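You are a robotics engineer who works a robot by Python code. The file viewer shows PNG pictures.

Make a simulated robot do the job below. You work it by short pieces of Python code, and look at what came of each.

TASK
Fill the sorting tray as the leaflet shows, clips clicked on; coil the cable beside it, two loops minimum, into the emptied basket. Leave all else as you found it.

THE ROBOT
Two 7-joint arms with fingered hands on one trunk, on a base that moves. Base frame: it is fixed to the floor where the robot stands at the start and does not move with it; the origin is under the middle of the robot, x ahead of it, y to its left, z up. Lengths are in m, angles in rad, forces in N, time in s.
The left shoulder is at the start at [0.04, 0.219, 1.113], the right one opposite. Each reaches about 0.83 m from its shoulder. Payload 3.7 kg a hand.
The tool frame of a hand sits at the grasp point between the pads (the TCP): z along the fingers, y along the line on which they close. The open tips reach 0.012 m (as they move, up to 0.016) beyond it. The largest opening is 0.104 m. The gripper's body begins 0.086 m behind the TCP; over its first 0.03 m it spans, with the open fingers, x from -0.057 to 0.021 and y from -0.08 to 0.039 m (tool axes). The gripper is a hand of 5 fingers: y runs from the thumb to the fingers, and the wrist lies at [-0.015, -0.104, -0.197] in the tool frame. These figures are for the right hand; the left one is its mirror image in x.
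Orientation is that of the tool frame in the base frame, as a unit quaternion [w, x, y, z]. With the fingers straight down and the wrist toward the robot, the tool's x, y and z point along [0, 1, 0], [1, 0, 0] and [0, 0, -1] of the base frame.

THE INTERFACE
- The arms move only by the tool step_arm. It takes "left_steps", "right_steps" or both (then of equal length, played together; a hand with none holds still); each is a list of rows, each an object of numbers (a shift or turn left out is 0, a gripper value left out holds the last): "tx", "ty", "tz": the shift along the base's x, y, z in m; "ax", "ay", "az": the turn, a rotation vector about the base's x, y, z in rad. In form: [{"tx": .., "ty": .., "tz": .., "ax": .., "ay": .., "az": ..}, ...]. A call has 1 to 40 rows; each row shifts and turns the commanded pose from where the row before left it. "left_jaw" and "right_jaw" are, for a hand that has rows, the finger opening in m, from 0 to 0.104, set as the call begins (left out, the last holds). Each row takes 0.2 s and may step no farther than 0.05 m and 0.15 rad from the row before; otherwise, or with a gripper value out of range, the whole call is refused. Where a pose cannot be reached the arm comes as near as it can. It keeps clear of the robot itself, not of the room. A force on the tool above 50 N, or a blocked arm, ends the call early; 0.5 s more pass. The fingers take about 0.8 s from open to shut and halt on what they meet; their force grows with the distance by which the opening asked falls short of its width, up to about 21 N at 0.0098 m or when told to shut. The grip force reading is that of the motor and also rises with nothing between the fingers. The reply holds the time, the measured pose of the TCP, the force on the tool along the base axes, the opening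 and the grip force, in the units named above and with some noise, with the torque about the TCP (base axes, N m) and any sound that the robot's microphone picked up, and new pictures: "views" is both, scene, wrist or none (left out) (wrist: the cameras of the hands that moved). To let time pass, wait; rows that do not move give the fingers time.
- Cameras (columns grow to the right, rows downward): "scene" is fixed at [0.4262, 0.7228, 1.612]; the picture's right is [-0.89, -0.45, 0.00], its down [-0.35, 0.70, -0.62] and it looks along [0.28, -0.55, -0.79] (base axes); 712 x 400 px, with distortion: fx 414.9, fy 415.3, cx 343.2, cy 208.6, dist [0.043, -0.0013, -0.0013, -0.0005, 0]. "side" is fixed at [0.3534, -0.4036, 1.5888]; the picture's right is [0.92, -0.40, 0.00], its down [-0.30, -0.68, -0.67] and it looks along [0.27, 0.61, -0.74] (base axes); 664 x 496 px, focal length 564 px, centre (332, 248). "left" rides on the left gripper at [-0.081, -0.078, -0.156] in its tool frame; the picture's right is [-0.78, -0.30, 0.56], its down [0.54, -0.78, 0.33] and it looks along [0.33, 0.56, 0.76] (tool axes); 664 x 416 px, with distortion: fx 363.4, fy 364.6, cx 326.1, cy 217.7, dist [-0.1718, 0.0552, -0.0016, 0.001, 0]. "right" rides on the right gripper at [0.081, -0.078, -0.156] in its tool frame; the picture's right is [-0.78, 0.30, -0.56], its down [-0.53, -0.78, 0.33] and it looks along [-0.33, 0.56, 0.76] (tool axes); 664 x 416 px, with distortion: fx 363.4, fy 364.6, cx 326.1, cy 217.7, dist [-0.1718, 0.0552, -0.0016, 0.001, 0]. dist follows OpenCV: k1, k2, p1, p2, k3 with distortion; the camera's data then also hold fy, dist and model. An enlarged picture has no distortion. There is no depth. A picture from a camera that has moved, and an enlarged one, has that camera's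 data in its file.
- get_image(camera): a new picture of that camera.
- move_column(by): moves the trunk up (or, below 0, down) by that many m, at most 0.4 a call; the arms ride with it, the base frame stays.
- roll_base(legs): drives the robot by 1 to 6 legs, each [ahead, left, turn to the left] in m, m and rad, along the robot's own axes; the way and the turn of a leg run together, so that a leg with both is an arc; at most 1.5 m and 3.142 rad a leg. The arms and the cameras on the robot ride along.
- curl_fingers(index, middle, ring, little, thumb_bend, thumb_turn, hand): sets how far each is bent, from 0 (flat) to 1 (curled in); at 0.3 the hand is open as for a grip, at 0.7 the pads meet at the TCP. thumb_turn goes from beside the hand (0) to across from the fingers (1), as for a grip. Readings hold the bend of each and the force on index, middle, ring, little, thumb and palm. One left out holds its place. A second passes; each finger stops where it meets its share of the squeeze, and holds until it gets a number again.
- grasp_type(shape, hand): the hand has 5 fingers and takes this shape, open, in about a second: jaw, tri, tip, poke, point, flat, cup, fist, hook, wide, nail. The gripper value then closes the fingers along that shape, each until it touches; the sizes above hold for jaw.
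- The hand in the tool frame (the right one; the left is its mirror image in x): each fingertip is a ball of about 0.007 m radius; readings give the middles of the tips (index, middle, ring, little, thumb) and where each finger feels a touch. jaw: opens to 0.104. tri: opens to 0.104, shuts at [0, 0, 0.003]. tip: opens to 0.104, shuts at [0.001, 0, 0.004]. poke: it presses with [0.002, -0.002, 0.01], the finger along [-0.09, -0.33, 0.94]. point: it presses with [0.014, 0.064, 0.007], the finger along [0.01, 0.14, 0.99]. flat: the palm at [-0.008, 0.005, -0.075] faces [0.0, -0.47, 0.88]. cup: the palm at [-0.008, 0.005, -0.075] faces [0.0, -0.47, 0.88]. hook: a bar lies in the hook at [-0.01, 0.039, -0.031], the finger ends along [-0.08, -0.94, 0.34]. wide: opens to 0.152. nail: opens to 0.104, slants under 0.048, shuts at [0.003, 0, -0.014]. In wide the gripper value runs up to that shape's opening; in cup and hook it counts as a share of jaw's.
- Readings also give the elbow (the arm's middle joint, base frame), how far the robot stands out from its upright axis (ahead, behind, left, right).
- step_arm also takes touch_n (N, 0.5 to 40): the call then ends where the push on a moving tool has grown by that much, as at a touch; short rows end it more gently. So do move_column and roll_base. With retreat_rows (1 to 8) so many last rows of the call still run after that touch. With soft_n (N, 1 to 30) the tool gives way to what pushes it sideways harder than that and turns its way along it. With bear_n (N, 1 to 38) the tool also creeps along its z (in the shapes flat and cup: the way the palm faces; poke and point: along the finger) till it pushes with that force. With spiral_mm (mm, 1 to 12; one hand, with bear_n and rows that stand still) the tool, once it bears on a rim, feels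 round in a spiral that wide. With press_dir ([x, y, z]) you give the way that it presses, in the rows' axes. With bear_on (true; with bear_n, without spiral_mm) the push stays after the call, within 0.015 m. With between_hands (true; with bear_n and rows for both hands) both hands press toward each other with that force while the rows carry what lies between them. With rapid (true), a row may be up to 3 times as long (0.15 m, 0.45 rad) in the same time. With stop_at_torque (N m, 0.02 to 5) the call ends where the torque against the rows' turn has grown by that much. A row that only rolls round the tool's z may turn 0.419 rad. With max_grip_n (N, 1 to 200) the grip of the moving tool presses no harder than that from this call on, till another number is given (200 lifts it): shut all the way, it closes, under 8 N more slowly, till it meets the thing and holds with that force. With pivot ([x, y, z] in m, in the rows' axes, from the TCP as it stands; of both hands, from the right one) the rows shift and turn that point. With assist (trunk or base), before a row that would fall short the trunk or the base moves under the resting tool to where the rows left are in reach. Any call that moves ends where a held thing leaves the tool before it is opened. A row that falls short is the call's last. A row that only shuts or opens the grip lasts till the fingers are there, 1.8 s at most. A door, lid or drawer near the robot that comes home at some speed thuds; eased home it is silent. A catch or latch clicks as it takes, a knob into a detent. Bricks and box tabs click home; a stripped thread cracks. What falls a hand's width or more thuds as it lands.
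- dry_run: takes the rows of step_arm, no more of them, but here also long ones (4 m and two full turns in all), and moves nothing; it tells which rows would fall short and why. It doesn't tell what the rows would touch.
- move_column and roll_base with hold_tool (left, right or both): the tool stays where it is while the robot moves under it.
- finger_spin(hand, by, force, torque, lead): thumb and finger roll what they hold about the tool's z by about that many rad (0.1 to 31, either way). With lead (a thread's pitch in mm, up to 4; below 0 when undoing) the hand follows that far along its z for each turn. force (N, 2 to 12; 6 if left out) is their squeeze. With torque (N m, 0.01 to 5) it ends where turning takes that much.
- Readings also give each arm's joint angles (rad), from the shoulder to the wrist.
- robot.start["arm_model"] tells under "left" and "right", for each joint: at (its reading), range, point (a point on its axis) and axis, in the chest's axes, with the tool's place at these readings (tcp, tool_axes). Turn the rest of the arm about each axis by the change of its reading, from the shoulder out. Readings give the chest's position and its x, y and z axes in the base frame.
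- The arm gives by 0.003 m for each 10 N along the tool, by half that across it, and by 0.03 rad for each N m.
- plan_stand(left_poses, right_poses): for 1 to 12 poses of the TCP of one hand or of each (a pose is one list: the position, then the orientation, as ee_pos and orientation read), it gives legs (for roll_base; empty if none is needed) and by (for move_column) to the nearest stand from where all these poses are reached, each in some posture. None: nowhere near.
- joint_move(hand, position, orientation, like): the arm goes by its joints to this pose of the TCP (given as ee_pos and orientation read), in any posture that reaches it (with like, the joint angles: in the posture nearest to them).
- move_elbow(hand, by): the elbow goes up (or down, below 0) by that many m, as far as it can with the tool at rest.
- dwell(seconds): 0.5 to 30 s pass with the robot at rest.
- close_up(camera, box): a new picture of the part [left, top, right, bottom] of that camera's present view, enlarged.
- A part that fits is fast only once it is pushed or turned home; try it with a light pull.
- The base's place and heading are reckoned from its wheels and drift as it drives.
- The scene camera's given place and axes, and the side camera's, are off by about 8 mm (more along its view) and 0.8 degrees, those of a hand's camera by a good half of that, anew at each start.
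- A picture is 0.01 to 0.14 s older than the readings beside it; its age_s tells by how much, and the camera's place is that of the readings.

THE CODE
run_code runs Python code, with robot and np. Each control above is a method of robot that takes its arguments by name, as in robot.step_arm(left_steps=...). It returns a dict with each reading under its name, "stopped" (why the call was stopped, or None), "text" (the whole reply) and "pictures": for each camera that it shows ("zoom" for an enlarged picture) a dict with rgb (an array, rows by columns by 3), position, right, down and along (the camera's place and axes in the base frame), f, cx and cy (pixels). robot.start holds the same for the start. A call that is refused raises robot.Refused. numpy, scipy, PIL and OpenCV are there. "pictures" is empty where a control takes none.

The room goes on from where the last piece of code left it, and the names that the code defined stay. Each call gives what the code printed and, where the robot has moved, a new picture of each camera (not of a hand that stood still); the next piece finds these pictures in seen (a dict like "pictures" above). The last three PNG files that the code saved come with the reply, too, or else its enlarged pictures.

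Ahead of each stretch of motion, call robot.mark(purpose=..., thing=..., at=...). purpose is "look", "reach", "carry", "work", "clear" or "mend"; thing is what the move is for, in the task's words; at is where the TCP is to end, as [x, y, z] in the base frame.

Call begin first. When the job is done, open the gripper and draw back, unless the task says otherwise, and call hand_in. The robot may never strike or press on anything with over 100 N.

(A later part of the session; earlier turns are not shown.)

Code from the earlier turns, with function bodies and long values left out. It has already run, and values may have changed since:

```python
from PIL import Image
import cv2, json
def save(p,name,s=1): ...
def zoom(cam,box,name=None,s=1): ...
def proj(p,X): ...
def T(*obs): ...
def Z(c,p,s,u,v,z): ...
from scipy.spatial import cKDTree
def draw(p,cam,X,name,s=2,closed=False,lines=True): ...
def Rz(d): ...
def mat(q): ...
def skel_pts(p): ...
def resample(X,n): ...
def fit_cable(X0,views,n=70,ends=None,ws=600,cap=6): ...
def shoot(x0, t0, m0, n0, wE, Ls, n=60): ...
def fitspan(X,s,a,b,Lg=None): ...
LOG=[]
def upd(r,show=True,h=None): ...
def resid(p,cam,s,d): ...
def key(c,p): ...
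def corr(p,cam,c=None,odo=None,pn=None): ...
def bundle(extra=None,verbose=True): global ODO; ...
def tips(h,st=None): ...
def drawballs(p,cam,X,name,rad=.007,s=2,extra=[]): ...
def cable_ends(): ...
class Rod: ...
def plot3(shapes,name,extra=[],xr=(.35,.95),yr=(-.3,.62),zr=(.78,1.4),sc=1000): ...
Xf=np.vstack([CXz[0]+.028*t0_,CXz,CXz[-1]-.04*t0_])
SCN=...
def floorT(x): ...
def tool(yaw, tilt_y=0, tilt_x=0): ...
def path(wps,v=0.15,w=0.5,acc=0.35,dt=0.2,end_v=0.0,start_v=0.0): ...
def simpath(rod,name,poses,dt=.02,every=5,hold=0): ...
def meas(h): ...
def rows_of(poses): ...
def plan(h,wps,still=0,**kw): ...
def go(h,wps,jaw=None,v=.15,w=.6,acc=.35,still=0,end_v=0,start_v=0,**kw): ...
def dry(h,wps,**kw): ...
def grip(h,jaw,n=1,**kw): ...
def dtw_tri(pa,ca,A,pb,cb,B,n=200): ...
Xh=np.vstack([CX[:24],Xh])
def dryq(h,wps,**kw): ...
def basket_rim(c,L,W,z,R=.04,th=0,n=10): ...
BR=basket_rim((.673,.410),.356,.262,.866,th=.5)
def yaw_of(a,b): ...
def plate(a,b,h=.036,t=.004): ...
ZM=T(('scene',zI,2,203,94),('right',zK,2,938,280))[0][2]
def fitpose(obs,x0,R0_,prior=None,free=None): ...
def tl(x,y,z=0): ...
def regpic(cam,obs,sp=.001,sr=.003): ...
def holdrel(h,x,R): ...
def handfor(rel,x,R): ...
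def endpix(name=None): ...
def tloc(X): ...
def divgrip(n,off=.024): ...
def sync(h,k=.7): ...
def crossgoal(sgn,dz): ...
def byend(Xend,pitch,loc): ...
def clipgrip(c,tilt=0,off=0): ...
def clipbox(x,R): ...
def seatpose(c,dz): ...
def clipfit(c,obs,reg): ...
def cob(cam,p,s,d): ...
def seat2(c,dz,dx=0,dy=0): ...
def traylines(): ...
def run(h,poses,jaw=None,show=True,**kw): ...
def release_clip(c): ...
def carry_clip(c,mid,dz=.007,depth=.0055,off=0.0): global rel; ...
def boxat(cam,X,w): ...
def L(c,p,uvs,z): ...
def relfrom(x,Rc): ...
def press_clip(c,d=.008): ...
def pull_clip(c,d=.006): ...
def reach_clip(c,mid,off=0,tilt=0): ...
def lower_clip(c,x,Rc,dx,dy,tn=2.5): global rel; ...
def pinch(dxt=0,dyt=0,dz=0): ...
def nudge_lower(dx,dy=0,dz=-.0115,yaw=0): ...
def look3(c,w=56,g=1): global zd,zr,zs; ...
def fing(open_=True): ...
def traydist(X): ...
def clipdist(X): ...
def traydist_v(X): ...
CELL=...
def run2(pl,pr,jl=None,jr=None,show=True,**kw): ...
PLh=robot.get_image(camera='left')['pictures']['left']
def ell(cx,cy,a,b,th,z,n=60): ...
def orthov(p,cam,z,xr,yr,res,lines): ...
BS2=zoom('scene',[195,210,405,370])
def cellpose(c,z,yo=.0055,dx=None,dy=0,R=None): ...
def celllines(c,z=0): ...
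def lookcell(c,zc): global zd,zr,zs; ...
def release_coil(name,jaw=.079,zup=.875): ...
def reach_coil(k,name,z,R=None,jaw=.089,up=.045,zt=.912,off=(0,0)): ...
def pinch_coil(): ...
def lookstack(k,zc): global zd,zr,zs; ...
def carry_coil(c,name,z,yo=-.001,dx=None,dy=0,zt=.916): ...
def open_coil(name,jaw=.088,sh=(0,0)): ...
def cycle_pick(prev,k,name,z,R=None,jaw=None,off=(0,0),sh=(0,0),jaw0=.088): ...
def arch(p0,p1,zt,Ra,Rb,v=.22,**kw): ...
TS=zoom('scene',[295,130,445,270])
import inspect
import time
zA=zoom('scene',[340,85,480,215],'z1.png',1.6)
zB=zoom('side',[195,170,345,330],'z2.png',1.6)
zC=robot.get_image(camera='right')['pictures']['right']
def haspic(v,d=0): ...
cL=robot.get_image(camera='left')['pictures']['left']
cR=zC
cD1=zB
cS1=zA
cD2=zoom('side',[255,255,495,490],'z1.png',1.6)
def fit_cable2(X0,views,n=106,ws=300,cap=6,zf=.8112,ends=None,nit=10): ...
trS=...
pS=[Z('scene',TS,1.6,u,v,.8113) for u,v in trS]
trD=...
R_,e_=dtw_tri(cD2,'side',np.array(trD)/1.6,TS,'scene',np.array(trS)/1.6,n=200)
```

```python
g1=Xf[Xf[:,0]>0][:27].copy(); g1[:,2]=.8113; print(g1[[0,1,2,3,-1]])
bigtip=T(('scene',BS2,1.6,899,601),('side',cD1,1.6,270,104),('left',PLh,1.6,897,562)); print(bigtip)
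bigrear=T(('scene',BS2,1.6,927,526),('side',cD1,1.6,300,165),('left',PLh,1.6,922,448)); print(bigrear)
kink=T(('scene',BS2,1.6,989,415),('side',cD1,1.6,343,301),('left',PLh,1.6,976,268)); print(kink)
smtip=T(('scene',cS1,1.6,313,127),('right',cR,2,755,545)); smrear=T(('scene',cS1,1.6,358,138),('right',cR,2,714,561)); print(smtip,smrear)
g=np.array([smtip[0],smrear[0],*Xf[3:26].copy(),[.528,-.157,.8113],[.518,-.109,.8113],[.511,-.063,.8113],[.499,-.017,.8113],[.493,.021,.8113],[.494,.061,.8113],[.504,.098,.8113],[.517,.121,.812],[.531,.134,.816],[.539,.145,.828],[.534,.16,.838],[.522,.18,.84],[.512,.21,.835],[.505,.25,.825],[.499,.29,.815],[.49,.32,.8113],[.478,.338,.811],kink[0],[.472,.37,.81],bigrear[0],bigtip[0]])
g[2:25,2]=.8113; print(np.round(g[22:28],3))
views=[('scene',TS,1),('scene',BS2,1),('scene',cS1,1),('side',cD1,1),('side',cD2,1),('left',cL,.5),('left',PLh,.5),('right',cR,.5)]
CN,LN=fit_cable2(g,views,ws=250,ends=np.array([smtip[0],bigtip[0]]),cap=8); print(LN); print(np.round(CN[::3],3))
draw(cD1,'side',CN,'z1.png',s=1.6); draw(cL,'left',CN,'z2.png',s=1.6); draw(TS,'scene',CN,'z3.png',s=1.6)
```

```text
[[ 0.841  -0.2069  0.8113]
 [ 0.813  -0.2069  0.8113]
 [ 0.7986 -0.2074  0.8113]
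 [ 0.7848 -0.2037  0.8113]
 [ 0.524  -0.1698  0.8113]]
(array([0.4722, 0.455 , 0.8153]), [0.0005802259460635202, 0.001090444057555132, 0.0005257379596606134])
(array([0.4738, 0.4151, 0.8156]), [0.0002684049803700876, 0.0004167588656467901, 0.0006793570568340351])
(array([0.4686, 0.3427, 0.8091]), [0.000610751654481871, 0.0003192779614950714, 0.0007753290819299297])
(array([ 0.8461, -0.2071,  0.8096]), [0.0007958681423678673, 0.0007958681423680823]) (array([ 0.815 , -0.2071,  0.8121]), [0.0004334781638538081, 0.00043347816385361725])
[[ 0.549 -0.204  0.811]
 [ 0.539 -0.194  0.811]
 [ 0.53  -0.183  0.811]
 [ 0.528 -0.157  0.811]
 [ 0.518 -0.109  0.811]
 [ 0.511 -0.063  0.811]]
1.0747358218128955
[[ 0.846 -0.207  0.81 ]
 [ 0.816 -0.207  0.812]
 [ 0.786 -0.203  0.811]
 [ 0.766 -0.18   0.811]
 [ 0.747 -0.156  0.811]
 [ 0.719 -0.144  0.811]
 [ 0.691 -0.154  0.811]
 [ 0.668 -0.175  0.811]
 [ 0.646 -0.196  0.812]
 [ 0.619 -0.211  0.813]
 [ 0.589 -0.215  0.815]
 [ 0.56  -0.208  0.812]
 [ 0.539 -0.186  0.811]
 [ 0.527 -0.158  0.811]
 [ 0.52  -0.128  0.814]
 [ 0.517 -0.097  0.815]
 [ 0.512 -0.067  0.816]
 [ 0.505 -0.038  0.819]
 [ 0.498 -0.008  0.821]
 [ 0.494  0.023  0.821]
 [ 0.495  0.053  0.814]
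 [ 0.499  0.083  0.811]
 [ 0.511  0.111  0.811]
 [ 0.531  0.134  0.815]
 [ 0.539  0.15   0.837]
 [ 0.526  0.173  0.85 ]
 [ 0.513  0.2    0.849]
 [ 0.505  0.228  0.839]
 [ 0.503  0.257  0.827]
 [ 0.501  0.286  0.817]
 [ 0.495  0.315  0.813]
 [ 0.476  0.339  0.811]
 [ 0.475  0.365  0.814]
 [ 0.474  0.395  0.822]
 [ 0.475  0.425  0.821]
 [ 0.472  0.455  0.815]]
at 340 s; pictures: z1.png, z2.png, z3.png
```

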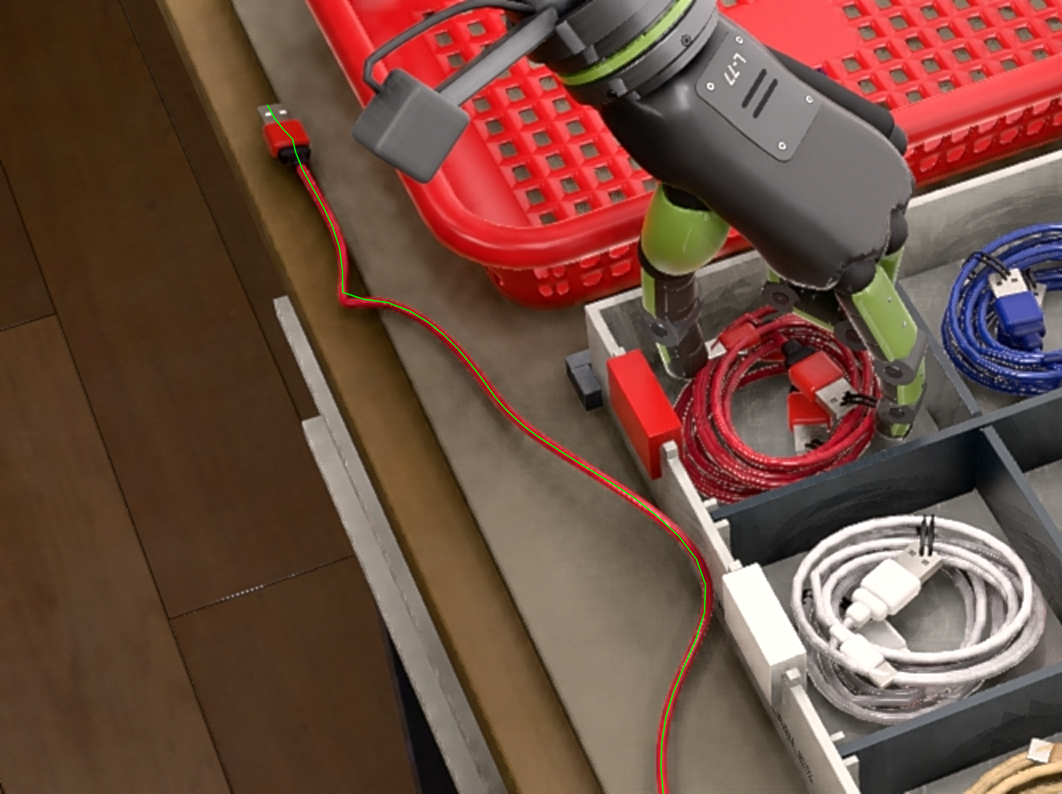

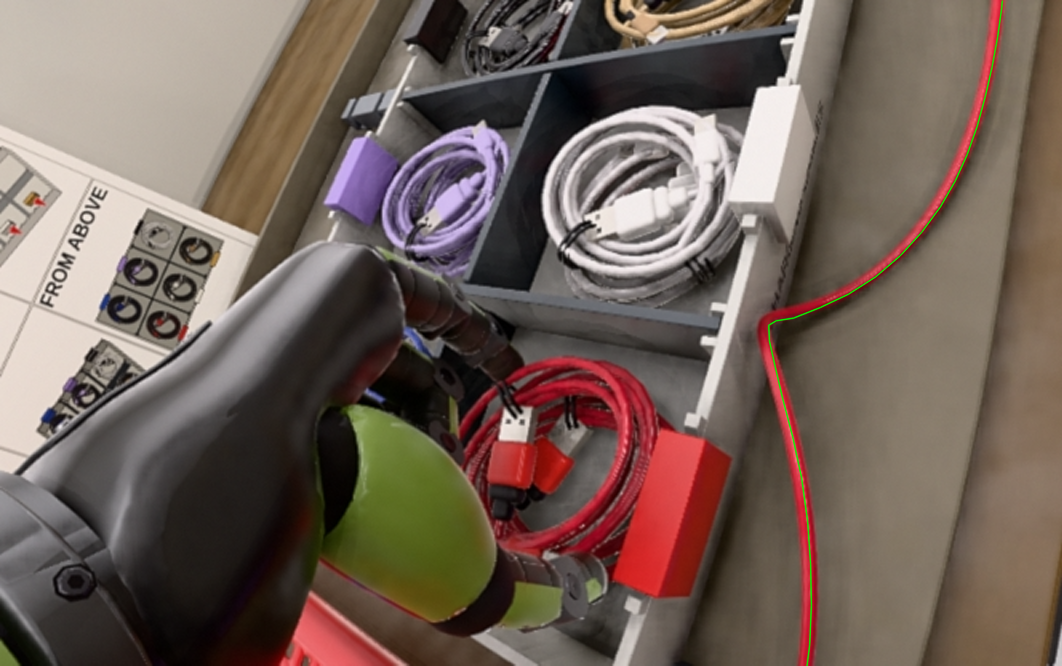

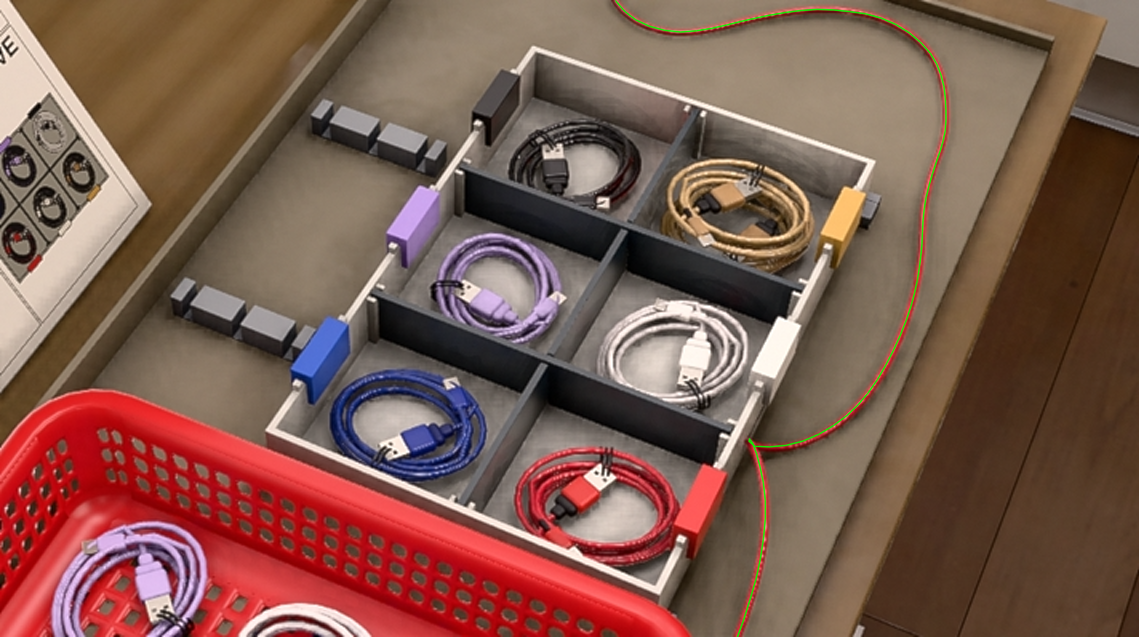

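```python
import scipy.linalg as sla, copy
def skew(v):
    S=np.zeros(v.shape[:-1]+(3,3)); S[...,0,1]=-v[...,2]; S[...,0,2]=v[...,1]; S[...,1,0]=v[...,2]; S[...,1,2]=-v[...,0]; S[...,2,0]=-v[...,1]; S[...,2,1]=v[...,0]; return S
I3=np.eye(3)
def expm3(v):
    a=np.sqrt((v*v).sum(-1))[...,None,None]+1e-12; S=skew(v); return I3+np.sin(a)/a*S+(1-np.cos(a))/a**2*(S@S)
def logm3(R):
    v=np.stack([R[...,2,1]-R[...,1,2],R[...,0,2]-R[...,2,0],R[...,1,0]-R[...,0,1]],-1)/2; s=np.sqrt((v*v).sum(-1))+1e-12; c=(R[...,0,0]+R[...,1,1]+R[...,2,2]-1)/2
    return v*(np.arctan2(s,c)/s)[...,None]
def crs(a,b): return a[...,[1,2,0]]*b[...,[2,0,1]]-a[...,[2,0,1]]*b[...,[1,2,0]]
def segseg(p1,q1,p2,q2):
    d1=q1-p1; d2=q2-p2; r=p1-p2; a=(d1*d1).sum(1); e=(d2*d2).sum(1); f=(d2*r).sum(1); c=(d1*r).sum(1); b=(d1*d2).sum(1)
    u=np.clip((b*f-c*e)/(a*e-b*b+1e-14),0,1); v=np.clip((b*u+f)/e,0,1); u=np.clip((b*v-c)/a,0,1); return u,v,p1+u[:,None]*d1-p2-v[:,None]*d2
class ERod:
    def __init__(s,X,Lg=.07,gj=.8,mu=.8,ky=15,ty=1e3,hard=.05,pw=(.12,.4),env=None,caps=None,visc=.02,damp=.5,rest=1.0,mus=None):
        e=np.diff(X,axis=0); s.l=np.linalg.norm(e,axis=1); t=e/s.l[:,None]; s.M=M=len(t); s.N=M+1; s.p0=X[0].copy(); s.S=np.r_[0,np.cumsum(s.l)]
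        R=np.zeros((M,3,3)); a=np.cross([0,0,1.],t[0]); a/=np.linalg.norm(a); R[0]=np.stack([a,np.cross(t[0],a),t[0]],1)
        for i in range(1,M):
            c=np.cross(t[i-1],t[i]); n=np.linalg.norm(c); R[i]=expm3(c/(n+1e-12)*np.arctan2(n,t[i-1]@t[i]))@R[i-1]
        # spread the roll so that the last plug lies flat too
        a=np.cross([0,0,1.],t[-1]); a/=np.linalg.norm(a); ph=np.arctan2(R[-1][:,1]@a,R[-1][:,0]@a); ph=(ph+np.pi/2)%np.pi-np.pi/2
        R=R@expm3(np.outer(np.linspace(0,ph,M),[0,0,1.])); s.R=R; s.lv=(s.l[1:]+s.l[:-1])/2; s.lv[[0,-1]]=s.l[1]
        s.Om=logm3(R[:-1].transpose(0,2,1)@R[1:]); s.O0=s.Om*rest; s.Oh=s.O0.copy()
        s.w=np.r_[s.l/2,0]+np.r_[0,s.l/2]; s.w[:2]+=pw[0]/2; s.w[-2:]+=pw[1]/2
        s.set(Lg=Lg,gj=gj,mu=mu,ky=ky,ty=ty,hard=hard,visc=visc,damp=damp,mus=mus); s.r=.00175; s.env=env; s.caps=caps; s.x=X.copy(); s.u=np.zeros(3+3*M); s.v=np.zeros_like(X); s.slip={}; s.grips={}; s.time=0
        s.sl=np.zeros((2,s.N,3)); s.Nl=np.zeros((2,s.N)); s.iu=np.triu_indices(M,4); s.sr=np.zeros(M)
        s.cp=[(0,np.array([sx*.0045,sy*.0015,z])) for sx in(-1,1) for sy in(-1,1) for z in(.006,.022)]+[(M-1,np.array([sx*.0062,sy*.002,z])) for sx in(-1,1) for sy in(-1,1) for z in(.009,.032)]
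        s.cpi=np.array([c[0] for c in s.cp]); s.cpa=np.array([c[1] for c in s.cp]); s.low=np.tril(np.ones((M+1,M+1)),-1)[:,:M]; s.bm=np.kron(np.triu(np.ones((M+1,M+1))),np.ones((3,3)))
    def set(s,**k):
        s.__dict__.update(k); s.K=np.stack([s.Lg**3/s.lv]*2+[s.gj*s.Lg**3/s.lv],1)
    def clone(s): 
        e,c=s.env,s.caps; s.env=s.caps=None; o=copy.deepcopy(s); s.env,s.caps=e,c; o.env,o.caps=e,c; return o
    def grip(s,name,i,pos,R,swivel=None):
        a=np.clip((pos-s.x[i])@s.R[i][:,2],0,s.l[i]); s.grips[name]=dict(i=i,a=a,loc=R.T@(s.x[i]+a*s.R[i][:,2]-pos),Rl=R.T@s.R[i],pos=np.array(pos),R=R,swivel=swivel)
    def jac(s,ei,off,E):
        J=np.zeros((len(ei),3,s.M+1,3)); J[:,:,0]=I3; J[:,:,1:]=(s.low[ei][:,:,None,None]*E[None]).transpose(0,2,1,3); J[np.arange(len(ei)),:,ei+1]=-skew(off); return J.reshape(len(ei),3,-1)
    def step(s,dt,poses={},nit=4):
        M,N=s.M,s.N; n=3*M+3; x0=s.x; R0_=s.R; m=s.w/9.81; xt=x0+dt*s.v; kn=150.; eps=1.5e-4; r=s.r; ar=np.arange(M); av=ar[:-1]
        for k,(pos,R) in poses.items(): s.grips[k]['pos']=np.array(pos); s.grips[k]['R']=R
        u=s.u.copy()*(dt/getattr(s,'dt',dt)); s.dt=dt; p0=s.p0+u[:3]; R=expm3(u[3:].reshape(M,3))@R0_
        G,Nn=s.env(x0); G=G-r   # (2,N) gaps and normals: floor and wall
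        # extra contacts: key, edge a, local a, edge b (or -1), local b, normal, gap
        C=[]; mid=(x0[1:]+x0[:-1])/2; dd=mid[s.iu[0]]-mid[s.iu[1]]; near=(dd*dd).sum(1)<((s.l[s.iu[0]]+s.l[s.iu[1]])*.5+.006)**2; pa,pb=s.iu[0][near],s.iu[1][near]; rr=np.full(M,r); rr[0]=.0035; rr[-1]=.005
        if len(pa):
            a,b,d=segseg(x0[pa],x0[pa+1],x0[pb],x0[pb+1]); dn=np.linalg.norm(d,axis=1); gp=dn-rr[pa]-rr[pb]
            for k in np.nonzero(gp<.005)[0]: C.append(((pa[k],pb[k]),pa[k],(0,0,a[k]*s.l[pa[k]]),pb[k],(0,0,b[k]*s.l[pb[k]]),d[k]/(dn[k]+1e-12),gp[k]))
        if s.caps is not None:
            A,B,rc=s.caps; AB=B-A; uu=np.clip(((mid[:,None]-A)*AB).sum(2)/(AB*AB).sum(1),0,1); dq=np.linalg.norm(mid[:,None]-A-uu[...,None]*AB,axis=2); ii,jj=np.nonzero(dq<s.l[:,None]*.5+rc+.008)
            if len(ii):
                a,b,d=segseg(x0[ii],x0[ii+1],A[jj],B[jj]); dn=np.linalg.norm(d,axis=1); gp=dn-rr[ii]-rc[jj]
                for k in np.nonzero(gp<.006)[0]: C.append((('c',ii[k],jj[k]),ii[k],(0,0,a[k]*s.l[ii[k]]),-1,(0,0,0),d[k]/(dn[k]+1e-12),gp[k]))
        Pc=x0[s.cpi]+(R0_[s.cpi]@s.cpa[...,None])[...,0]; Gc,Nc_=s.env(Pc)
        for k in np.nonzero(Gc[0]-r<.005)[0]: C.append((('p',k),s.cpi[k],s.cpa[k],-1,(0,0,0),Nc_[0,k],Gc[0,k]-r))
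        nc=len(C)
        if nc:
            ea=np.array([c[1] for c in C]); la=np.array([c[2] for c in C],float); eb=np.array([c[3] for c in C]); lb=np.array([c[4] for c in C],float); cn=np.array([c[5] for c in C]); cg=np.array([c[6] for c in C]); hb=(eb>=0)*1.; eb=np.maximum(eb,0)
            z4=np.zeros(4); st=np.array([s.slip.get(c[0],z4) for c in C]); cs=st[:,:3]; cN=st[:,3]; cg=np.maximum(cg,-.001)
            def cpos(x,R): oa=(R[ea]@la[...,None])[...,0]; ob=(R[eb]@lb[...,None])[...,0]; return x[ea]+oa-hb[:,None]*(x[eb]+ob),oa,ob
            c0,oa,ob=cpos(x0,R0_); E=-skew(R0_[:,:,2]*s.l[:,None]); Jc=s.jac(ea,oa,E)
            if hb.any(): k=hb>0; Jc[k]-=s.jac(eb[k],ob[k],E)
            cnn=cn[:,:,None]*cn[:,None]; cmu=np.where(hb>0,s.mus or s.mu,s.mu)
        NN=Nn[...,:,None]*Nn[...,None,:]; G=np.maximum(G,-.002); ybl=s.ky*s.lv; ytl=s.ty*s.lv; cm=m/dt**2+s.damp*m/dt
        def state(p0,R):
            e=R[:,:,2]*s.l[:,None]; x=np.empty((N,3)); x[0]=p0; x[1:]=p0+np.cumsum(e,0); return e,x
        for it in range(nit+1):
            e,x=state(p0,R); dx=x-x0; Om=logm3(R[:-1].transpose(0,2,1)@R[1:]); el=Om-s.O0
            fb=np.minimum(1,ybl/(np.hypot(el[:,0],el[:,1])+1e-12)); ft=np.minimum(1,ytl/(np.abs(el[:,2])+1e-12)); fy=np.stack([fb,fb,ft],1)
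            pen=-(G+(dx*Nn).sum(2)); Nf=kn*np.maximum(pen,0); d=s.sl+dx; d=d-Nn*(d*Nn).sum(2)[...,None]; dn=np.sqrt((d*d).sum(2))
            roll=s.sr+logm3(R0_.transpose(0,2,1)@R)[:,2]
            if nc:
                dc=cpos(x,R)[0]-c0; pc=-(cg+(dc*cn).sum(1)); Nc=kn*np.maximum(pc,0); dd=cs+dc; dd=dd-cn*(dd*cn).sum(1)[:,None]; ddn=np.sqrt((dd*dd).sum(1))
            if it==nit or (it and small): break
            Nq=np.minimum(Nf,s.Nl*1.5+.02); kf=s.mu*Nq/np.maximum(dn,eps)
            F=m[:,None]*(x-xt)/dt**2+s.damp*m[:,None]*dx/dt-(Nf[...,None]*Nn).sum(0)+(kf[...,None]*d).sum(0); F[:,2]+=s.w
            A=cm[:,None,None]*I3+((kn*(pen>-2e-5)-kf)[...,None,None]*NN+kf[...,None,None]*I3).sum(0)
            E=np.empty((N,3,3)); E[0]=I3; E[1:]=-skew(e); SA=np.cumsum(A[::-1],0)[::-1]; SF=np.cumsum(F[::-1],0)[::-1]
            H=E.transpose(0,2,1).reshape(n,3)@(SA@E).transpose(1,0,2).reshape(3,n); H*=s.bm; g=(E.transpose(0,2,1)@SF[...,None])[...,0]; H4=H.reshape(N,3,N,3); SFt=SF[1:].copy()
            mom=s.K*((1-s.hard)*fy*el+s.hard*(Om-s.Oh)+s.visc/dt*(Om-s.Om)); kk=s.K*((1-s.hard)*fy+s.hard+s.visc/dt)
            So=skew(Om); Jl=(I3-.5*So+So@So/12)@R[:-1].transpose(0,2,1); Mw=(Jl.transpose(0,2,1)@mom[...,None])[...,0]; Kw=Jl.transpose(0,2,1)@(kk[:,:,None]*Jl)
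            g[1:-1]-=Mw; g[2:]+=Mw; D=np.zeros((M,3,3)); D[:-1]+=Kw; D[1:]+=Kw; H4[av+1,:,av+2,:]-=Kw
            t=R[:,:,2]; tt=t[:,:,None]*t[:,None]; kr=.5*s.mu*r*(Nq[0,1:]+Nq[0,:-1])/2/np.maximum(np.abs(roll),.02); kv=3e-6/dt; g[1:]+=t*(kr*roll+kv*(roll-s.sr))[:,None]; D+=(kr+kv)[:,None,None]*tt
            if nc:
                kc=cmu*np.minimum(Nc,cN*1.5+.02)/np.maximum(ddn,eps); Fc=-Nc[:,None]*cn+kc[:,None]*dd; ac=pc>-2e-5
                if ac.any():
                    Ac=((kn-kc)[:,None,None]*cnn+kc[:,None,None]*I3)[ac]; Ja=Jc[ac]; J2=Ja.reshape(-1,n); H+=J2.T@(Ac@Ja).reshape(-1,n); g+=(J2.T@Fc[ac].ravel()).reshape(N,3); SFt+=(s.low[ea]-hb[:,None]*s.low[eb]).T@Fc
            for gg in s.grips.values():
                i=gg['i']; off=gg['a']*t[i]; J=s.jac(np.array([i]),off[None],E[1:])[0]; f=500*(x[i]+off-gg['pos']-gg['R']@gg['loc']); H+=500*J.T@J; g+=(J.T@f).reshape(N,3)
                SFt[:i]+=-(SF[0]+(((1-hb)[:,None]*Fc).sum(0) if nc else 0)) if len(s.grips)==1 else gg.get('f',0)
                er=logm3(R[i]@(gg['R']@gg['Rl']).T); Kg=.3*I3
                if gg['swivel'] is not None:
                    y=gg['R'][:,1]; Kg=Kg+(min(.3,gg['swivel']/(abs(er@y)+1e-9))-.3)*np.outer(y,y)
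                g[i+1]+=Kg@er; D[i]+=Kg
            Tn=-(SFt*e).sum(1); D+=np.clip(Tn,0,.06)[:,None,None]*(I3-tt)+2e-4*I3; H4[ar+1,:,ar+1,:]+=D
            try: du=-sla.cho_solve(sla.cho_factor(H,lower=False,overwrite_a=False,check_finite=False),g.ravel(),check_finite=False)
            except Exception: du=-sla.solve(H+1e-3*np.eye(n),g.ravel(),assume_a='sym',check_finite=False)
            mx=np.abs(du[3:]).max(); du*=min(1,.3/(mx+1e-12)); p0=p0+du[:3]; R=expm3(du[3:].reshape(M,3))@R; small=mx<3e-4
        for gg in s.grips.values():
            i=gg['i']; f=500*(x[i]+gg['a']*R[i][:,2]-gg['pos']-gg['R']@gg['loc']); gg['f']=f*min(1,2/(np.linalg.norm(f)+1e-9))
            if gg['swivel'] is not None:
                y=gg['R'][:,1]; a=logm3(R[i]@(gg['R']@gg['Rl']).T)@y; ex=a-np.clip(a,-gg['swivel']/.3,gg['swivel']/.3); gg['Rl']=expm3(np.array([0,ex,0]))@gg['Rl']
        s.O0=s.O0+(1-fy)*el; s.Om=Om; s.sl=d*(np.minimum(1,eps/(dn+1e-12))*(Nf>0))[...,None]; s.Nl=Nf; s.sr=np.clip(roll,-.02,.02)*(Nf[0,1:]+Nf[0,:-1]>0)
        s.slip={c[0]:np.r_[dd[k]*min(1,eps/(ddn[k]+1e-12)),Nc[k]] for k,c in enumerate(C) if Nc[k]>0} if nc else {}
        s.u=np.r_[p0-s.p0,logm3(R@R0_.transpose(0,2,1)).ravel()]; s.v=dx/dt; s.x=x; s.p0=p0; s.R=1.5*R-.5*R@R.transpose(0,2,1)@R; s.time+=dt
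    def twist(s): return (s.Om-s.O0)[:,2].sum()/2/np.pi
def nodes(X,l0=.031,l1=.040,n=50):
    L=np.r_[0,np.cumsum(np.linalg.norm(np.diff(X,axis=0),axis=1))]; S=np.r_[0,np.linspace(l0,L[-1]-l1,n+1),L[-1]]
    return np.stack([np.interp(S,L,X[:,i]) for i in range(3)],1)
BC=np.array([.678,.4155]); Bth=np.radians(1.3)
def env_all(x):
    G=np.zeros((2,len(x))); Nn=np.zeros((2,len(x),3)); Nn[0,:,2]=1
    c,s_=np.cos(Bth),np.sin(Bth); q=(x[:,:2]-BC)@np.array([[c,-s_],[s_,c]]); h=np.clip(x[:,2]-.8125,0,.055)*.3
    a=np.abs(q)-[.1515-.02,.1015-.02]; ap=np.maximum(a,0); dn=np.linalg.norm(ap,axis=1); sd=dn+np.minimum(a.max(1),0)-.02-h
    nr=np.where((dn>1e-9)[:,None],ap/(dn[:,None]+1e-12),(a==a.max(1)[:,None])*1.)*np.sign(q)@np.array([[c,s_],[-s_,c]]); ins=sd<.004
    G[0]=x[:,2]-np.where(ins,.8125,np.where(x[:,0]>.486,.8095,.807)); G[1]=np.where(ins&(x[:,2]<.864),-sd,1); Nn[1,:,:2]=-nr*.958; Nn[1,:,2]=.287
    return G,Nn
def mkcaps(full=True,basket=True):
    A=[];B=[];r=[]; P=[tl(sx*.106,sy*.159,0) for sx,sy in((-1,-1),(-1,1),(1,1),(1,-1),(-1,-1))]
    for z in (.8487,.842,.835,.828,.821,.814):
        for i in range(4): A.append([*P[i][:2],z]); B.append([*P[i+1][:2],z]); r.append(.0015 if z>.848 else .002)
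    if full:
        for c in CELL.values(): X=tl(np.sign(c[0])*.1075,c[1],0); A.append([X[0],X[1]-.014,.852]); B.append([X[0],X[1]+.014,.852]); r.append(.006)
    if basket:
        Q=basket_rim(BC,.348,.250,.862,.04,1.3); Q=resample(Q,25)[0]
        for i in range(24): A.append(Q[i]); B.append(Q[i+1]); r.append(.006)
    return np.array(A),np.array(B),np.array(r)
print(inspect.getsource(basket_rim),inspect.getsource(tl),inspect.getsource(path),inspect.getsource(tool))
```

```text
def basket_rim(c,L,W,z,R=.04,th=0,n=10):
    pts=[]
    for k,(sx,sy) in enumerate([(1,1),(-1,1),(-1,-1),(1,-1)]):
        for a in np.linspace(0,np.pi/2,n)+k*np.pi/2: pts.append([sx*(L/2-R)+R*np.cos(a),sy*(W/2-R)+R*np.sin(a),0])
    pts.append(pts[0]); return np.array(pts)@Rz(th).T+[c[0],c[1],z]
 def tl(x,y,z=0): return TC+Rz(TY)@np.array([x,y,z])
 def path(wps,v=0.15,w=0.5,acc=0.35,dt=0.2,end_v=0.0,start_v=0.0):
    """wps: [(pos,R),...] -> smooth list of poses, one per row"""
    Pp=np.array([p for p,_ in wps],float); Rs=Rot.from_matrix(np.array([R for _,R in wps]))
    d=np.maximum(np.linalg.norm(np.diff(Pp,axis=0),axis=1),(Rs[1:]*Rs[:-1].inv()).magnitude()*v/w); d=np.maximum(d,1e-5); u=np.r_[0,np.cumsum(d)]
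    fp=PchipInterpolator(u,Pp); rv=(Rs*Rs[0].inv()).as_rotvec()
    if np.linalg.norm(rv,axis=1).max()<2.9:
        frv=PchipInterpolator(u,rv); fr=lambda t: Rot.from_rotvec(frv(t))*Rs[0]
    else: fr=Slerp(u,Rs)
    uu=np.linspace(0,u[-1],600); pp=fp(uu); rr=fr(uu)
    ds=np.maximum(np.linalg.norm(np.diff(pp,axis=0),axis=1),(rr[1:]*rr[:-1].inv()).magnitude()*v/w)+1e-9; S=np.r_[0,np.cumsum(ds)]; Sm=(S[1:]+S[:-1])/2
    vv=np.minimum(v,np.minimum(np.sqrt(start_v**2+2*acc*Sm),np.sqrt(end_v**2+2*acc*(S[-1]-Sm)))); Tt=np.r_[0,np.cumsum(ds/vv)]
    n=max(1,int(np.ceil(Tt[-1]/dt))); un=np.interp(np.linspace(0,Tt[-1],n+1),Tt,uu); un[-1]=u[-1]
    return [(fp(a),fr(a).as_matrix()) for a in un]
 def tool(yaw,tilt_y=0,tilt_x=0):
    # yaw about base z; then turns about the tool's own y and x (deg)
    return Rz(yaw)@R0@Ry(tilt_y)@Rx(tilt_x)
at 340 s; pictures: none, as the robot has not moved
```

```python
def simrun(rod,tracks,dt=.04,rec=None,hold=0,nit=4):
    n=max(len(v) for v in tracks.values()); m=int(round(.2/dt)); out=[]
    for k in range(1,n):
        P={}
        for nm,ps_ in tracks.items():
            (p0,Ra),(p1,Rb)=ps_[min(k-1,len(ps_)-1)],ps_[min(k,len(ps_)-1)]; P[nm]=(np.array(p0),np.array(p1),logm3(Rb@Ra.T),Ra)
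        for j in range(1,m+1): rod.step(dt,{nm:(a+(b-a)*j/m,expm3(rv*j/m)@Ra) for nm,(a,b,rv,Ra) in P.items()},nit=nit)
        if rec and k%rec==0: out.append(rod.x.copy())
    for j in range(hold): rod.step(dt,nit=nit)
    out.append(rod.x.copy()); return out
LP=[(np.array(l['right_ee_pos']),mat(l['right_orientation'])) for l in LOG[5:12]]
X0=Xf.copy(); X0[0]=[.846,-.207,.8125]; X0[:,2]=np.maximum(X0[:,2]-.002,.8113); X0[[0,1],2]=.8128; X0[[-1,-2],2]=.8133; X0n=nodes(X0)
capsT=mkcaps(False,False)
def replay(show=False,rest=1.0,**kw):
    rod=ERod(X0n,env=env_all,caps=capsT,rest=rest,**kw)
    for j in range(25): rod.step(.04)
    xs=rod.x.copy(); i=np.linalg.norm((rod.x[1:]+rod.x[:-1])/2-LP[0][0],axis=1).argmin(); rod.grip('r',i,*LP[0]); rod.grips['r']['loc']*=0
    simrun(rod,{'r':path(LP[0:2],v=.12)},hold=10); simrun(rod,{'r':path(LP[1:3],v=.12)},hold=20); xh=rod.x.copy()
    for k in (2,3,4): simrun(rod,{'r':path(LP[k:k+2],v=.12)},hold=10)
    rod.grips={}
    for j in range(30): rod.step(.04)
    return rod,xs,xh
t0=time.time(); rod,xs,xh=replay(Lg=.07,ky=15); print(time.time()-t0,rod.time,rod.twist())
def plotv(shapes,cols,xr=(.42,.88),yr=(-.26,.56),zr=(.79,1.22),sc=800,extra=None,dots=None):
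    W=int((yr[1]-yr[0])*sc); H1=int((xr[1]-xr[0])*sc); H2=int((zr[1]-zr[0])*sc); im=np.full((H1+H2,W,3),255,np.uint8)
    ex=[SCN[0],BR] if extra is None else extra
    for X,col in list(zip(ex,[(170,170,170)]*len(ex)))+list(zip(shapes,cols)):
        for uv in (np.stack([(yr[1]-X[:,1])*sc,(xr[1]-X[:,0])*sc],1),np.stack([(yr[1]-X[:,1])*sc,H1+(zr[1]-X[:,2])*sc],1)): cv2.polylines(im,[np.round(uv*16).astype(np.int32)],False,col,1,cv2.LINE_AA,4)
    im[:,-1]=0; im[-1]=0; return im
RED,BLU,GRN=(220,0,0),(0,0,220),(0,150,0)
Image.fromarray(np.hstack([plotv([X0n,xs,Xh[24:-2],xh],[RED,BLU,RED,BLU]),plotv([CN,rod.x],[RED,BLU])])).save('z1.png')
```

```text
1.0067639350891113 14.399999999999869 -0.7779369567521968
at 340 s; pictures: z1.png
```

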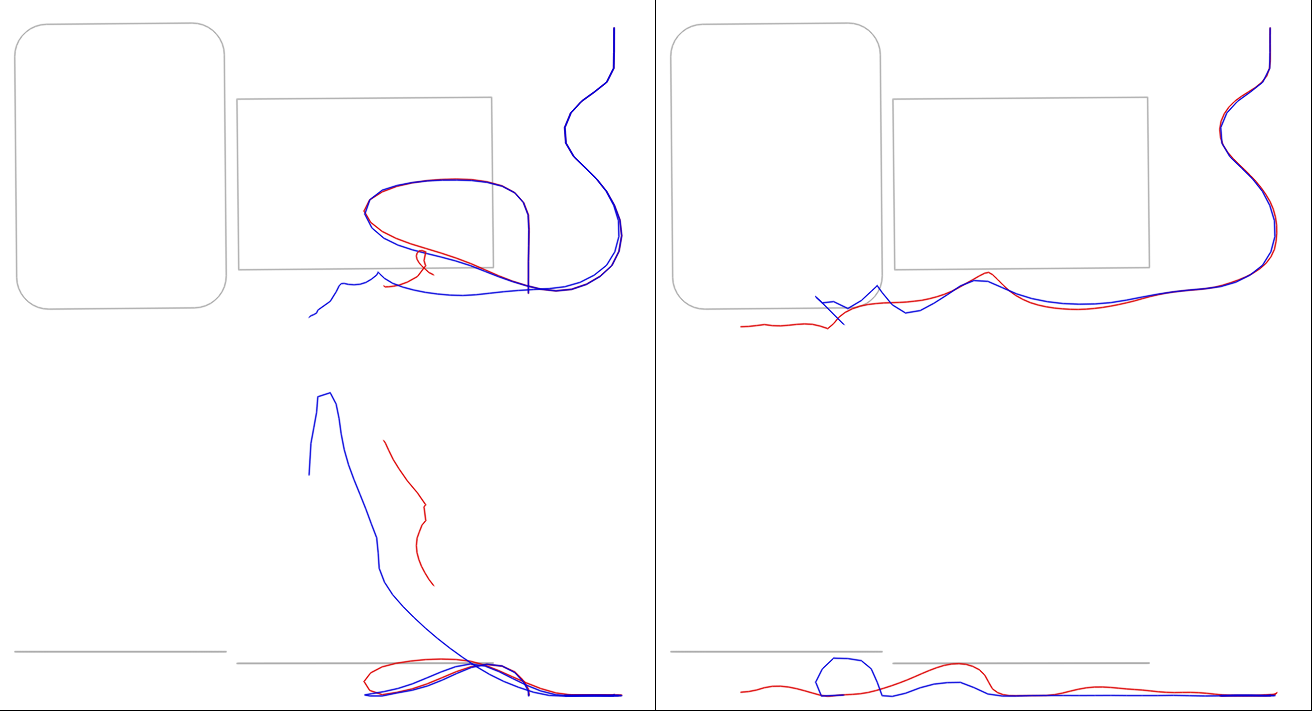

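```python
from scipy.spatial import cKDTree
def dist2(P,X): return cKDTree(resample(X,400)[0]).query(P)[0]
def score(rod,xs,xh):
    return (np.sqrt((dist2(Xh[24:-2],xh)**2).mean())*1000,np.sqrt((dist2(CN[30:90],rod.x)**2).mean())*1000,np.sqrt((dist2(CN[92:],rod.x)**2).mean())*1000,np.sqrt(((xs-X0n)**2).sum(1).mean())*1000)
res=[]; t0=time.time()
for Lg in (.07,.09,.11,.14):
    for ky in (10,20,40,200):
        for gj in (.3,.8):
            o=replay(Lg=Lg,ky=ky,gj=gj,pw=(.1,.3)); sc=score(*o); res.append(((Lg,ky,gj),sc,o)); print(Lg,ky,gj,np.round(sc,1),round(o[0].twist(),2))
print(time.time()-t0)
```

```text
0.07 10 0.3 [59.5 19.7 49.3 10.5] -0.97
0.07 10 0.8 [58.2 15.2 55.6  9.9] -0.8
0.07 20 0.3 [56.1 31.8 37.8 10.5] -1.36
0.07 20 0.8 [56.2 21.  58.9  9.9] -0.26
0.07 40 0.3 [49.9 36.4 51.2 10.5] -0.99
0.07 40 0.8 [49.8 22.3 65.4  9.9] -0.99
0.07 200 0.3 [49.9 47.4 51.2 10.5] -1.02
0.07 200 0.8 [49.8 21.1 64.9  9.9] -0.91
0.09 10 0.3 [57.3 32.1 44.7  7.2] -1.08
0.09 10 0.8 [60.8 18.1 51.3  6.4] -0.45
0.09 20 0.3 [49.1 22.  45.6  7.2] -1.07
0.09 20 0.8 [51.2 19.8 47.2  6.4] -0.93
0.09 40 0.3 [47.  23.7 52.3  7.2] -1.03
0.09 40 0.8 [51.  18.7 63.8  6.4] -0.8
0.09 200 0.3 [47.  23.7 52.3  7.2] -1.03
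0.09 200 0.8 [51.  18.7 63.8  6.4] -0.8
0.11 10 0.3 [53.3 15.8 44.   4.8] -0.95
0.11 10 0.8 [64.5 24.6 45.6  4.4] -0.33
0.11 20 0.3 [47.5 18.6 55.   4.8] -0.89
0.11 20 0.8 [58.2 29.4 87.6  4.4] -0.49
0.11 40 0.3 [47.5 18.7 54.8  4.8] -0.89
0.11 40 0.8 [58.2 29.4 87.6  4.4] -0.49
0.11 200 0.3 [47.5 18.7 54.8  4.8] -0.89
0.11 200 0.8 [58.2 29.4 87.6  4.4] -0.49
0.14 10 0.3 [56.8 30.9 61.3  3.4] -0.8
0.14 10 0.8 [72.8 43.4 59.   3. ] -0.18
0.14 20 0.3 [56.3 32.4 66.5  3.4] -0.77
0.14 20 0.8 [70.1 53.3 54.4  3. ] 0.48
0.14 40 0.3 [56.3 32.4 66.5  3.4] -0.77
0.14 40 0.8 [70.1 53.3 54.4  3. ] 0.48
0.14 200 0.3 [56.3 32.4 66.5  3.4] -0.77
0.14 200 0.8 [70.1 53.3 54.4  3. ] 0.48
32.234944343566895
at 340 s; pictures: none, as the robot has not moved
```

```python
def plotw(shapes,cols,xr=(.42,.66),yr=(-.24,.48),zr=(.79,1.22),sc=650):
    im=plotv(shapes,cols,xr=xr,yr=yr,zr=zr,sc=sc); return im
sel=[(.07,40,.3),(.09,20,.3),(.09,40,.8),(.11,10,.3),(.11,40,.3),(.14,20,.3)]
ims=[]
for k,sc,o in res:
    if k in sel:
        im=plotw([Xh[24:-2],o[2],CN,o[0].x],[RED,BLU,RED,GRN]); cv2.putText(im,str(k),(5,15),0,.5,(0,0,0)); ims.append(im)
Image.fromarray(np.vstack([np.hstack(ims[:3]),np.hstack(ims[3:])])).save('z1.png')
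```

```text
at 340 s; pictures: z1.png
```

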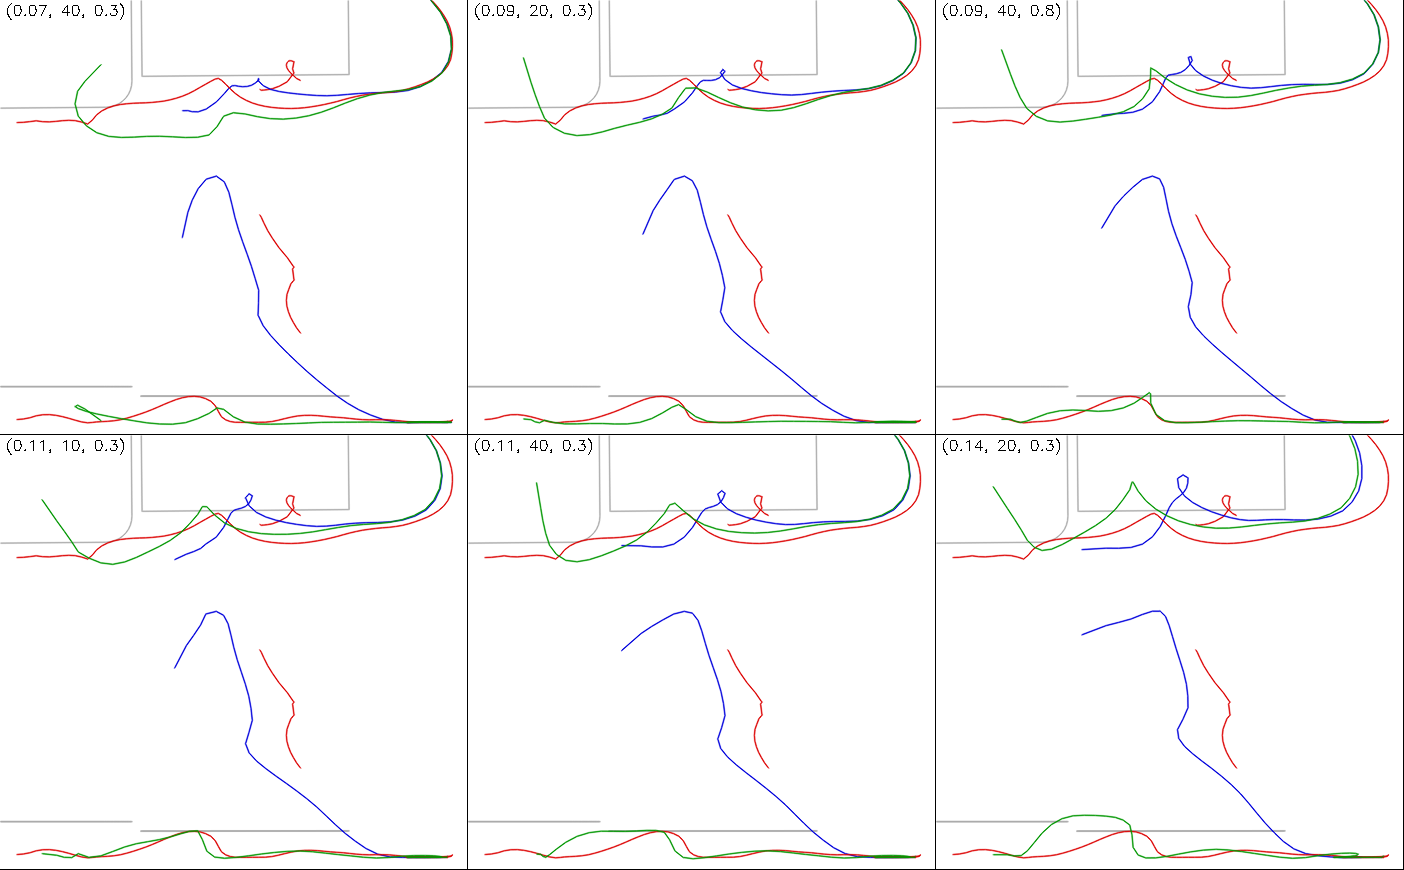

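```python
def align(a,b):
    c=np.cross(a,b); n=np.linalg.norm(c); return expm3(c/(n+1e-12)*np.arctan2(n,a@b))
def replay(rest=1.0,ga=0,gr=0,**kw):
    rod=ERod(X0n,env=env_all,caps=capsT,rest=rest,**kw)
    for j in range(20): rod.step(.04)
    xs=rod.x.copy(); i=46; Rg=LP[0][1]; rod.grip('r',i,*LP[0]); g=rod.grips['r']; g['loc']*=0; g['a']=.019
    tgt=Rg@Rz(ga)@np.array([1.,0,0]); Rn=expm3(tgt*np.radians(gr))@align(rod.R[i][:,2],tgt)@rod.R[i]; g['Rl']=Rg.T@Rn
    ax=Rn.T@np.array([0,0,1.])   # kink about the tool's axis
    for j,a in ((i-1,KINK[0]),(i,KINK[1]),(i+1,KINK[2])):
        d=ax*np.radians(a); d[2]=0; rod.O0[j]=d if j>=i else rod.O0[j]*.5+d; rod.Oh[j]=rod.O0[j]
    for j in range(8): rod.step(.04)
    simrun(rod,{'r':path(LP[0:2],v=.12)},hold=5); simrun(rod,{'r':path(LP[1:3],v=.12)},hold=10); xh=rod.x.copy()
    for k in (2,3,4): simrun(rod,{'r':path(LP[k:k+2],v=.12)},hold=5)
    rod.grips={}
    for j in range(25): rod.step(.04)
    return rod,xs,xh
CNs=CN.copy(); CNs[-1]=[.4722,.455,.812]; CNs[-5]=[.4738,.4151,.812]; CNs[-4:-1]=np.linspace(CNs[-5],CNs[-1],5)[1:-1]; CNs[-12:-5,2]=np.linspace(.8095,.812,7); CNs[:4,2]=.8128
CNn=nodes(CNs); t=np.diff(CNn,axis=0); print(np.round(np.degrees(np.unwrap(np.arctan2(t[:,1],t[:,0])))).astype(int)); print(np.round(np.degrees(np.arcsin(t[:,2]/np.linalg.norm(t,axis=1)))).astype(int))
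t=np.diff(X0n,axis=0); print(np.round(np.degrees(np.unwrap(np.arctan2(t[:,1],t[:,0])))).astype(int)); print(np.round(np.degrees(np.arcsin(t[:,2]/np.linalg.norm(t,axis=1)))).astype(int))
print(np.linalg.norm(CNn-[.4686,.3427,.809],axis=1).argmin(), np.linalg.norm(X0n-LP[0][0],axis=1).argmin(),X0n[45:50],LP[0][1][:,0],LP[-1][1][:,0])
```

```text
[-180 -183 -209 -234 -236 -221 -199 -171 -147 -135 -135 -141 -150 -164 -178 -192 -215 -235 -246 -252 -259 -264 -264 -260 -256 -255 -258 -261 -266 -271 -276
 -283 -294 -306 -314 -298 -245 -240 -243 -251 -258 -264 -268 -267 -260 -247 -226 -259 -278 -265 -269 -268]
[  0  -4  -1   0   0   0   0   0   1   0   0   2   2   3   2  -6  -3   0   1   2   6   3  -1   3   6   4   5   2  -6 -13 -10  -1   0   2  15  51  43  16  -1
 -14 -22 -23 -20 -17 -11  -4  -4  -3   2   2   1   0]
[ 180  179  154  129  126  138  157  184  210  226  225  219  210  201  186  170  153  133  120  109   96   84   76   72   69   66   66   69   72   73   73
   70   63   52   30  -27  -57  -69  -77  -81  -85  -89  -92  -98 -105 -118 -138 -159 -178 -181 -181 -180]
[  0  -4   0   0   0   0   0   0   0   0   0   0   0   0   0   0   0   0   0   0   8  16  21  22  23  20  14   7   1  -2  -5  -8 -13 -22 -33 -36 -16   9  13
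  18  22  23  19   8  -6 -22 -33 -33 -20  -2   5   0]
47 47 [[ 0.6483 -0.0669  0.848 ]
 [ 0.6396 -0.083   0.8407]
 [ 0.6272 -0.094   0.8299]
 [ 0.6117 -0.0999  0.8192]
 [ 0.5933 -0.1007  0.8124]] [-0.8594 -0.3808 -0.3411] [0.3999 0.5807 0.7091]
at 340 s; pictures: none, as the robot has not moved
```

```python
PT=[path(LP[0:2],v=.13),path(LP[1:3],v=.13)]+[path(LP[k:k+2],v=.13) for k in (2,3,4)]
def replay(rest=1.0,gr=0,**kw):
    rod=ERod(X0n,env=env_all,caps=capsT,rest=rest,**kw)
    for j in range(15): rod.step(.04)
    xs=rod.x.copy(); i=45; Rg=LP[0][1]; Re=LP[5][1]; rod.grip('r',i,*LP[0]); g=rod.grips['r']
    te=CNn[i+1]-CNn[i]; te/=np.linalg.norm(te); tl_=Re.T@te; Rl=expm3(tl_*np.radians(gr))@align(g['Rl'][:,2],tl_)@g['Rl']; rv=logm3(Rl@g['Rl'].T); Rl0=g['Rl'].copy(); l0=g['loc'].copy(); g['a']=rod.l[i]; l0=Rg.T@(rod.x[i+1]-LP[0][0]); l1=Re.T@(CNn[i+1]+[0,0,.004]-LP[5][0])
    # tail takes the observed rest shape
    Rt=[Re@Rl]
    for j in range(i+1,rod.M): tj=CNn[j+1]-CNn[j]; Rt.append(align(Rt[-1][:,2],tj/np.linalg.norm(tj))@Rt[-1])
    Rt=np.array(Rt); Ot=logm3(Rt[:-1].transpose(0,2,1)@Rt[1:]); Ot[1]*=1.5; Oa=rod.O0[i:].copy(); n=len(PT[0])
    for k in range(1,n):
        u=k/(n-1); g['Rl']=expm3(rv*u)@Rl0; g['loc']=l0+(l1-l0)*u; rod.O0[i:]=Oa+(Ot-Oa)*u; rod.Oh[i:]=rod.O0[i:]; simrun(rod,{'r':PT[0][k-1:k+1]})
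    simrun(rod,{'r':PT[1]},hold=8); xh=rod.x.copy()
    for k in (2,3,4): simrun(rod,{'r':PT[k]},hold=3)
    rod.grips={}
    for j in range(20): rod.step(.04)
    return rod,xs,xh
def score(rod,xs,xh):
    d=rod.x-CNn; d[:,2]*=.7; return (np.sqrt((d[:46]**2).sum(1).mean())*1000,np.sqrt((d[46:]**2).sum(1).mean())*1000,np.sqrt(((xs-X0n)**2).sum(1).mean())*1000)
rng=np.random.default_rng(0); CAL=[]
def lu(a,b): return float(np.exp(rng.uniform(np.log(a),np.log(b))))
def search(tmax,gen):
    t0=time.time()
    while time.time()-t0<tmax:
        k=gen()
        try: o=replay(**k)
        except Exception as e: print(e); continue
        CAL.append((score(*o),k,o))
    CAL.sort(key=lambda c:c[0][0]); print(len(CAL))
    for sc,k,o in CAL[:14]: print(np.round(sc,1),{a:np.round(b,3).tolist() for a,b in k.items()},round(o[0].twist(),2))
def gen0():
    p=lu(.4,1.6); return dict(Lg=lu(.06,.14),ky=lu(3,60),gj=lu(.1,1.5),mu=rng.uniform(.4,1.1),hard=lu(.01,.3),ty=lu(3,200),gr=rng.uniform(-170,170),pw=(.1*p,.3*p))
search(100,gen0)
```

```text
112
[29.5 76.3  6.3] {'Lg': 0.086, 'ky': 12.976, 'gj': 1.407, 'mu': 0.943, 'hard': 0.029, 'ty': 9.317, 'gr': 123.461, 'pw': [0.068, 0.203]} -0.33
[ 35.4 102.6   7.1] {'Lg': 0.083, 'ky': 4.915, 'gj': 1.075, 'mu': 1.026, 'hard': 0.012, 'ty': 6.897, 'gr': 46.336, 'pw': [0.147, 0.44]} -0.41
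[36.6 82.4  8.2] {'Lg': 0.083, 'ky': 13.185, 'gj': 0.359, 'mu': 0.976, 'hard': 0.018, 'ty': 107.19, 'gr': 132.276, 'pw': [0.062, 0.186]} -0.62
[ 37.8 100.3  11.2] {'Lg': 0.072, 'ky': 4.429, 'gj': 0.14, 'mu': 1.036, 'hard': 0.039, 'ty': 94.035, 'gr': 134.423, 'pw': [0.098, 0.293]} -0.58
[38.  95.7 11.1] {'Lg': 0.075, 'ky': 3.392, 'gj': 0.105, 'mu': 0.969, 'hard': 0.223, 'ty': 38.333, 'gr': 78.029, 'pw': [0.097, 0.29]} -0.07
[39.3 83.   6.2] {'Lg': 0.091, 'ky': 14.648, 'gj': 0.84, 'mu': 0.69, 'hard': 0.122, 'ty': 59.454, 'gr': 146.9, 'pw': [0.114, 0.343]} -0.41
[40.5 94.2 10.7] {'Lg': 0.069, 'ky': 23.655, 'gj': 0.262, 'mu': 1.041, 'hard': 0.129, 'ty': 9.471, 'gr': 148.929, 'pw': [0.113, 0.339]} -0.18
[42.7 87.4 10.9] {'Lg': 0.07, 'ky': 6.192, 'gj': 0.726, 'mu': 0.768, 'hard': 0.049, 'ty': 7.638, 'gr': 87.199, 'pw': [0.041, 0.124]} -0.37
[43.1 96.5 12.1] {'Lg': 0.06, 'ky': 7.211, 'gj': 0.296, 'mu': 1.079, 'hard': 0.013, 'ty': 79.827, 'gr': -8.356, 'pw': [0.044, 0.133]} -0.42
[43.8 96.1 11.9] {'Lg': 0.071, 'ky': 3.671, 'gj': 0.812, 'mu': 0.975, 'hard': 0.039, 'ty': 10.315, 'gr': -75.779, 'pw': [0.086, 0.258]} -0.35
[ 43.8 110.3  12.8] {'Lg': 0.062, 'ky': 3.657, 'gj': 0.108, 'mu': 0.866, 'hard': 0.021, 'ty': 33.764, 'gr': 100.424, 'pw': [0.149, 0.448]} -0.94
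[44.1 84.2 10. ] {'Lg': 0.068, 'ky': 25.291, 'gj': 0.983, 'mu': 0.874, 'hard': 0.035, 'ty': 33.666, 'gr': 21.56, 'pw': [0.057, 0.172]} -0.33
[44.8 86.9  6.1] {'Lg': 0.093, 'ky': 5.374, 'gj': 0.827, 'mu': 1.008, 'hard': 0.029, 'ty': 25.339, 'gr': 32.087, 'pw': [0.073, 0.218]} -0.72
[45.5 95.8  9.2] {'Lg': 0.087, 'ky': 17.483, 'gj': 0.141, 'mu': 0.908, 'hard': 0.026, 'ty': 6.68, 'gr': 123.403, 'pw': [0.114, 0.341]} -0.11
at 340 s; pictures: none, as the robot has not moved
```

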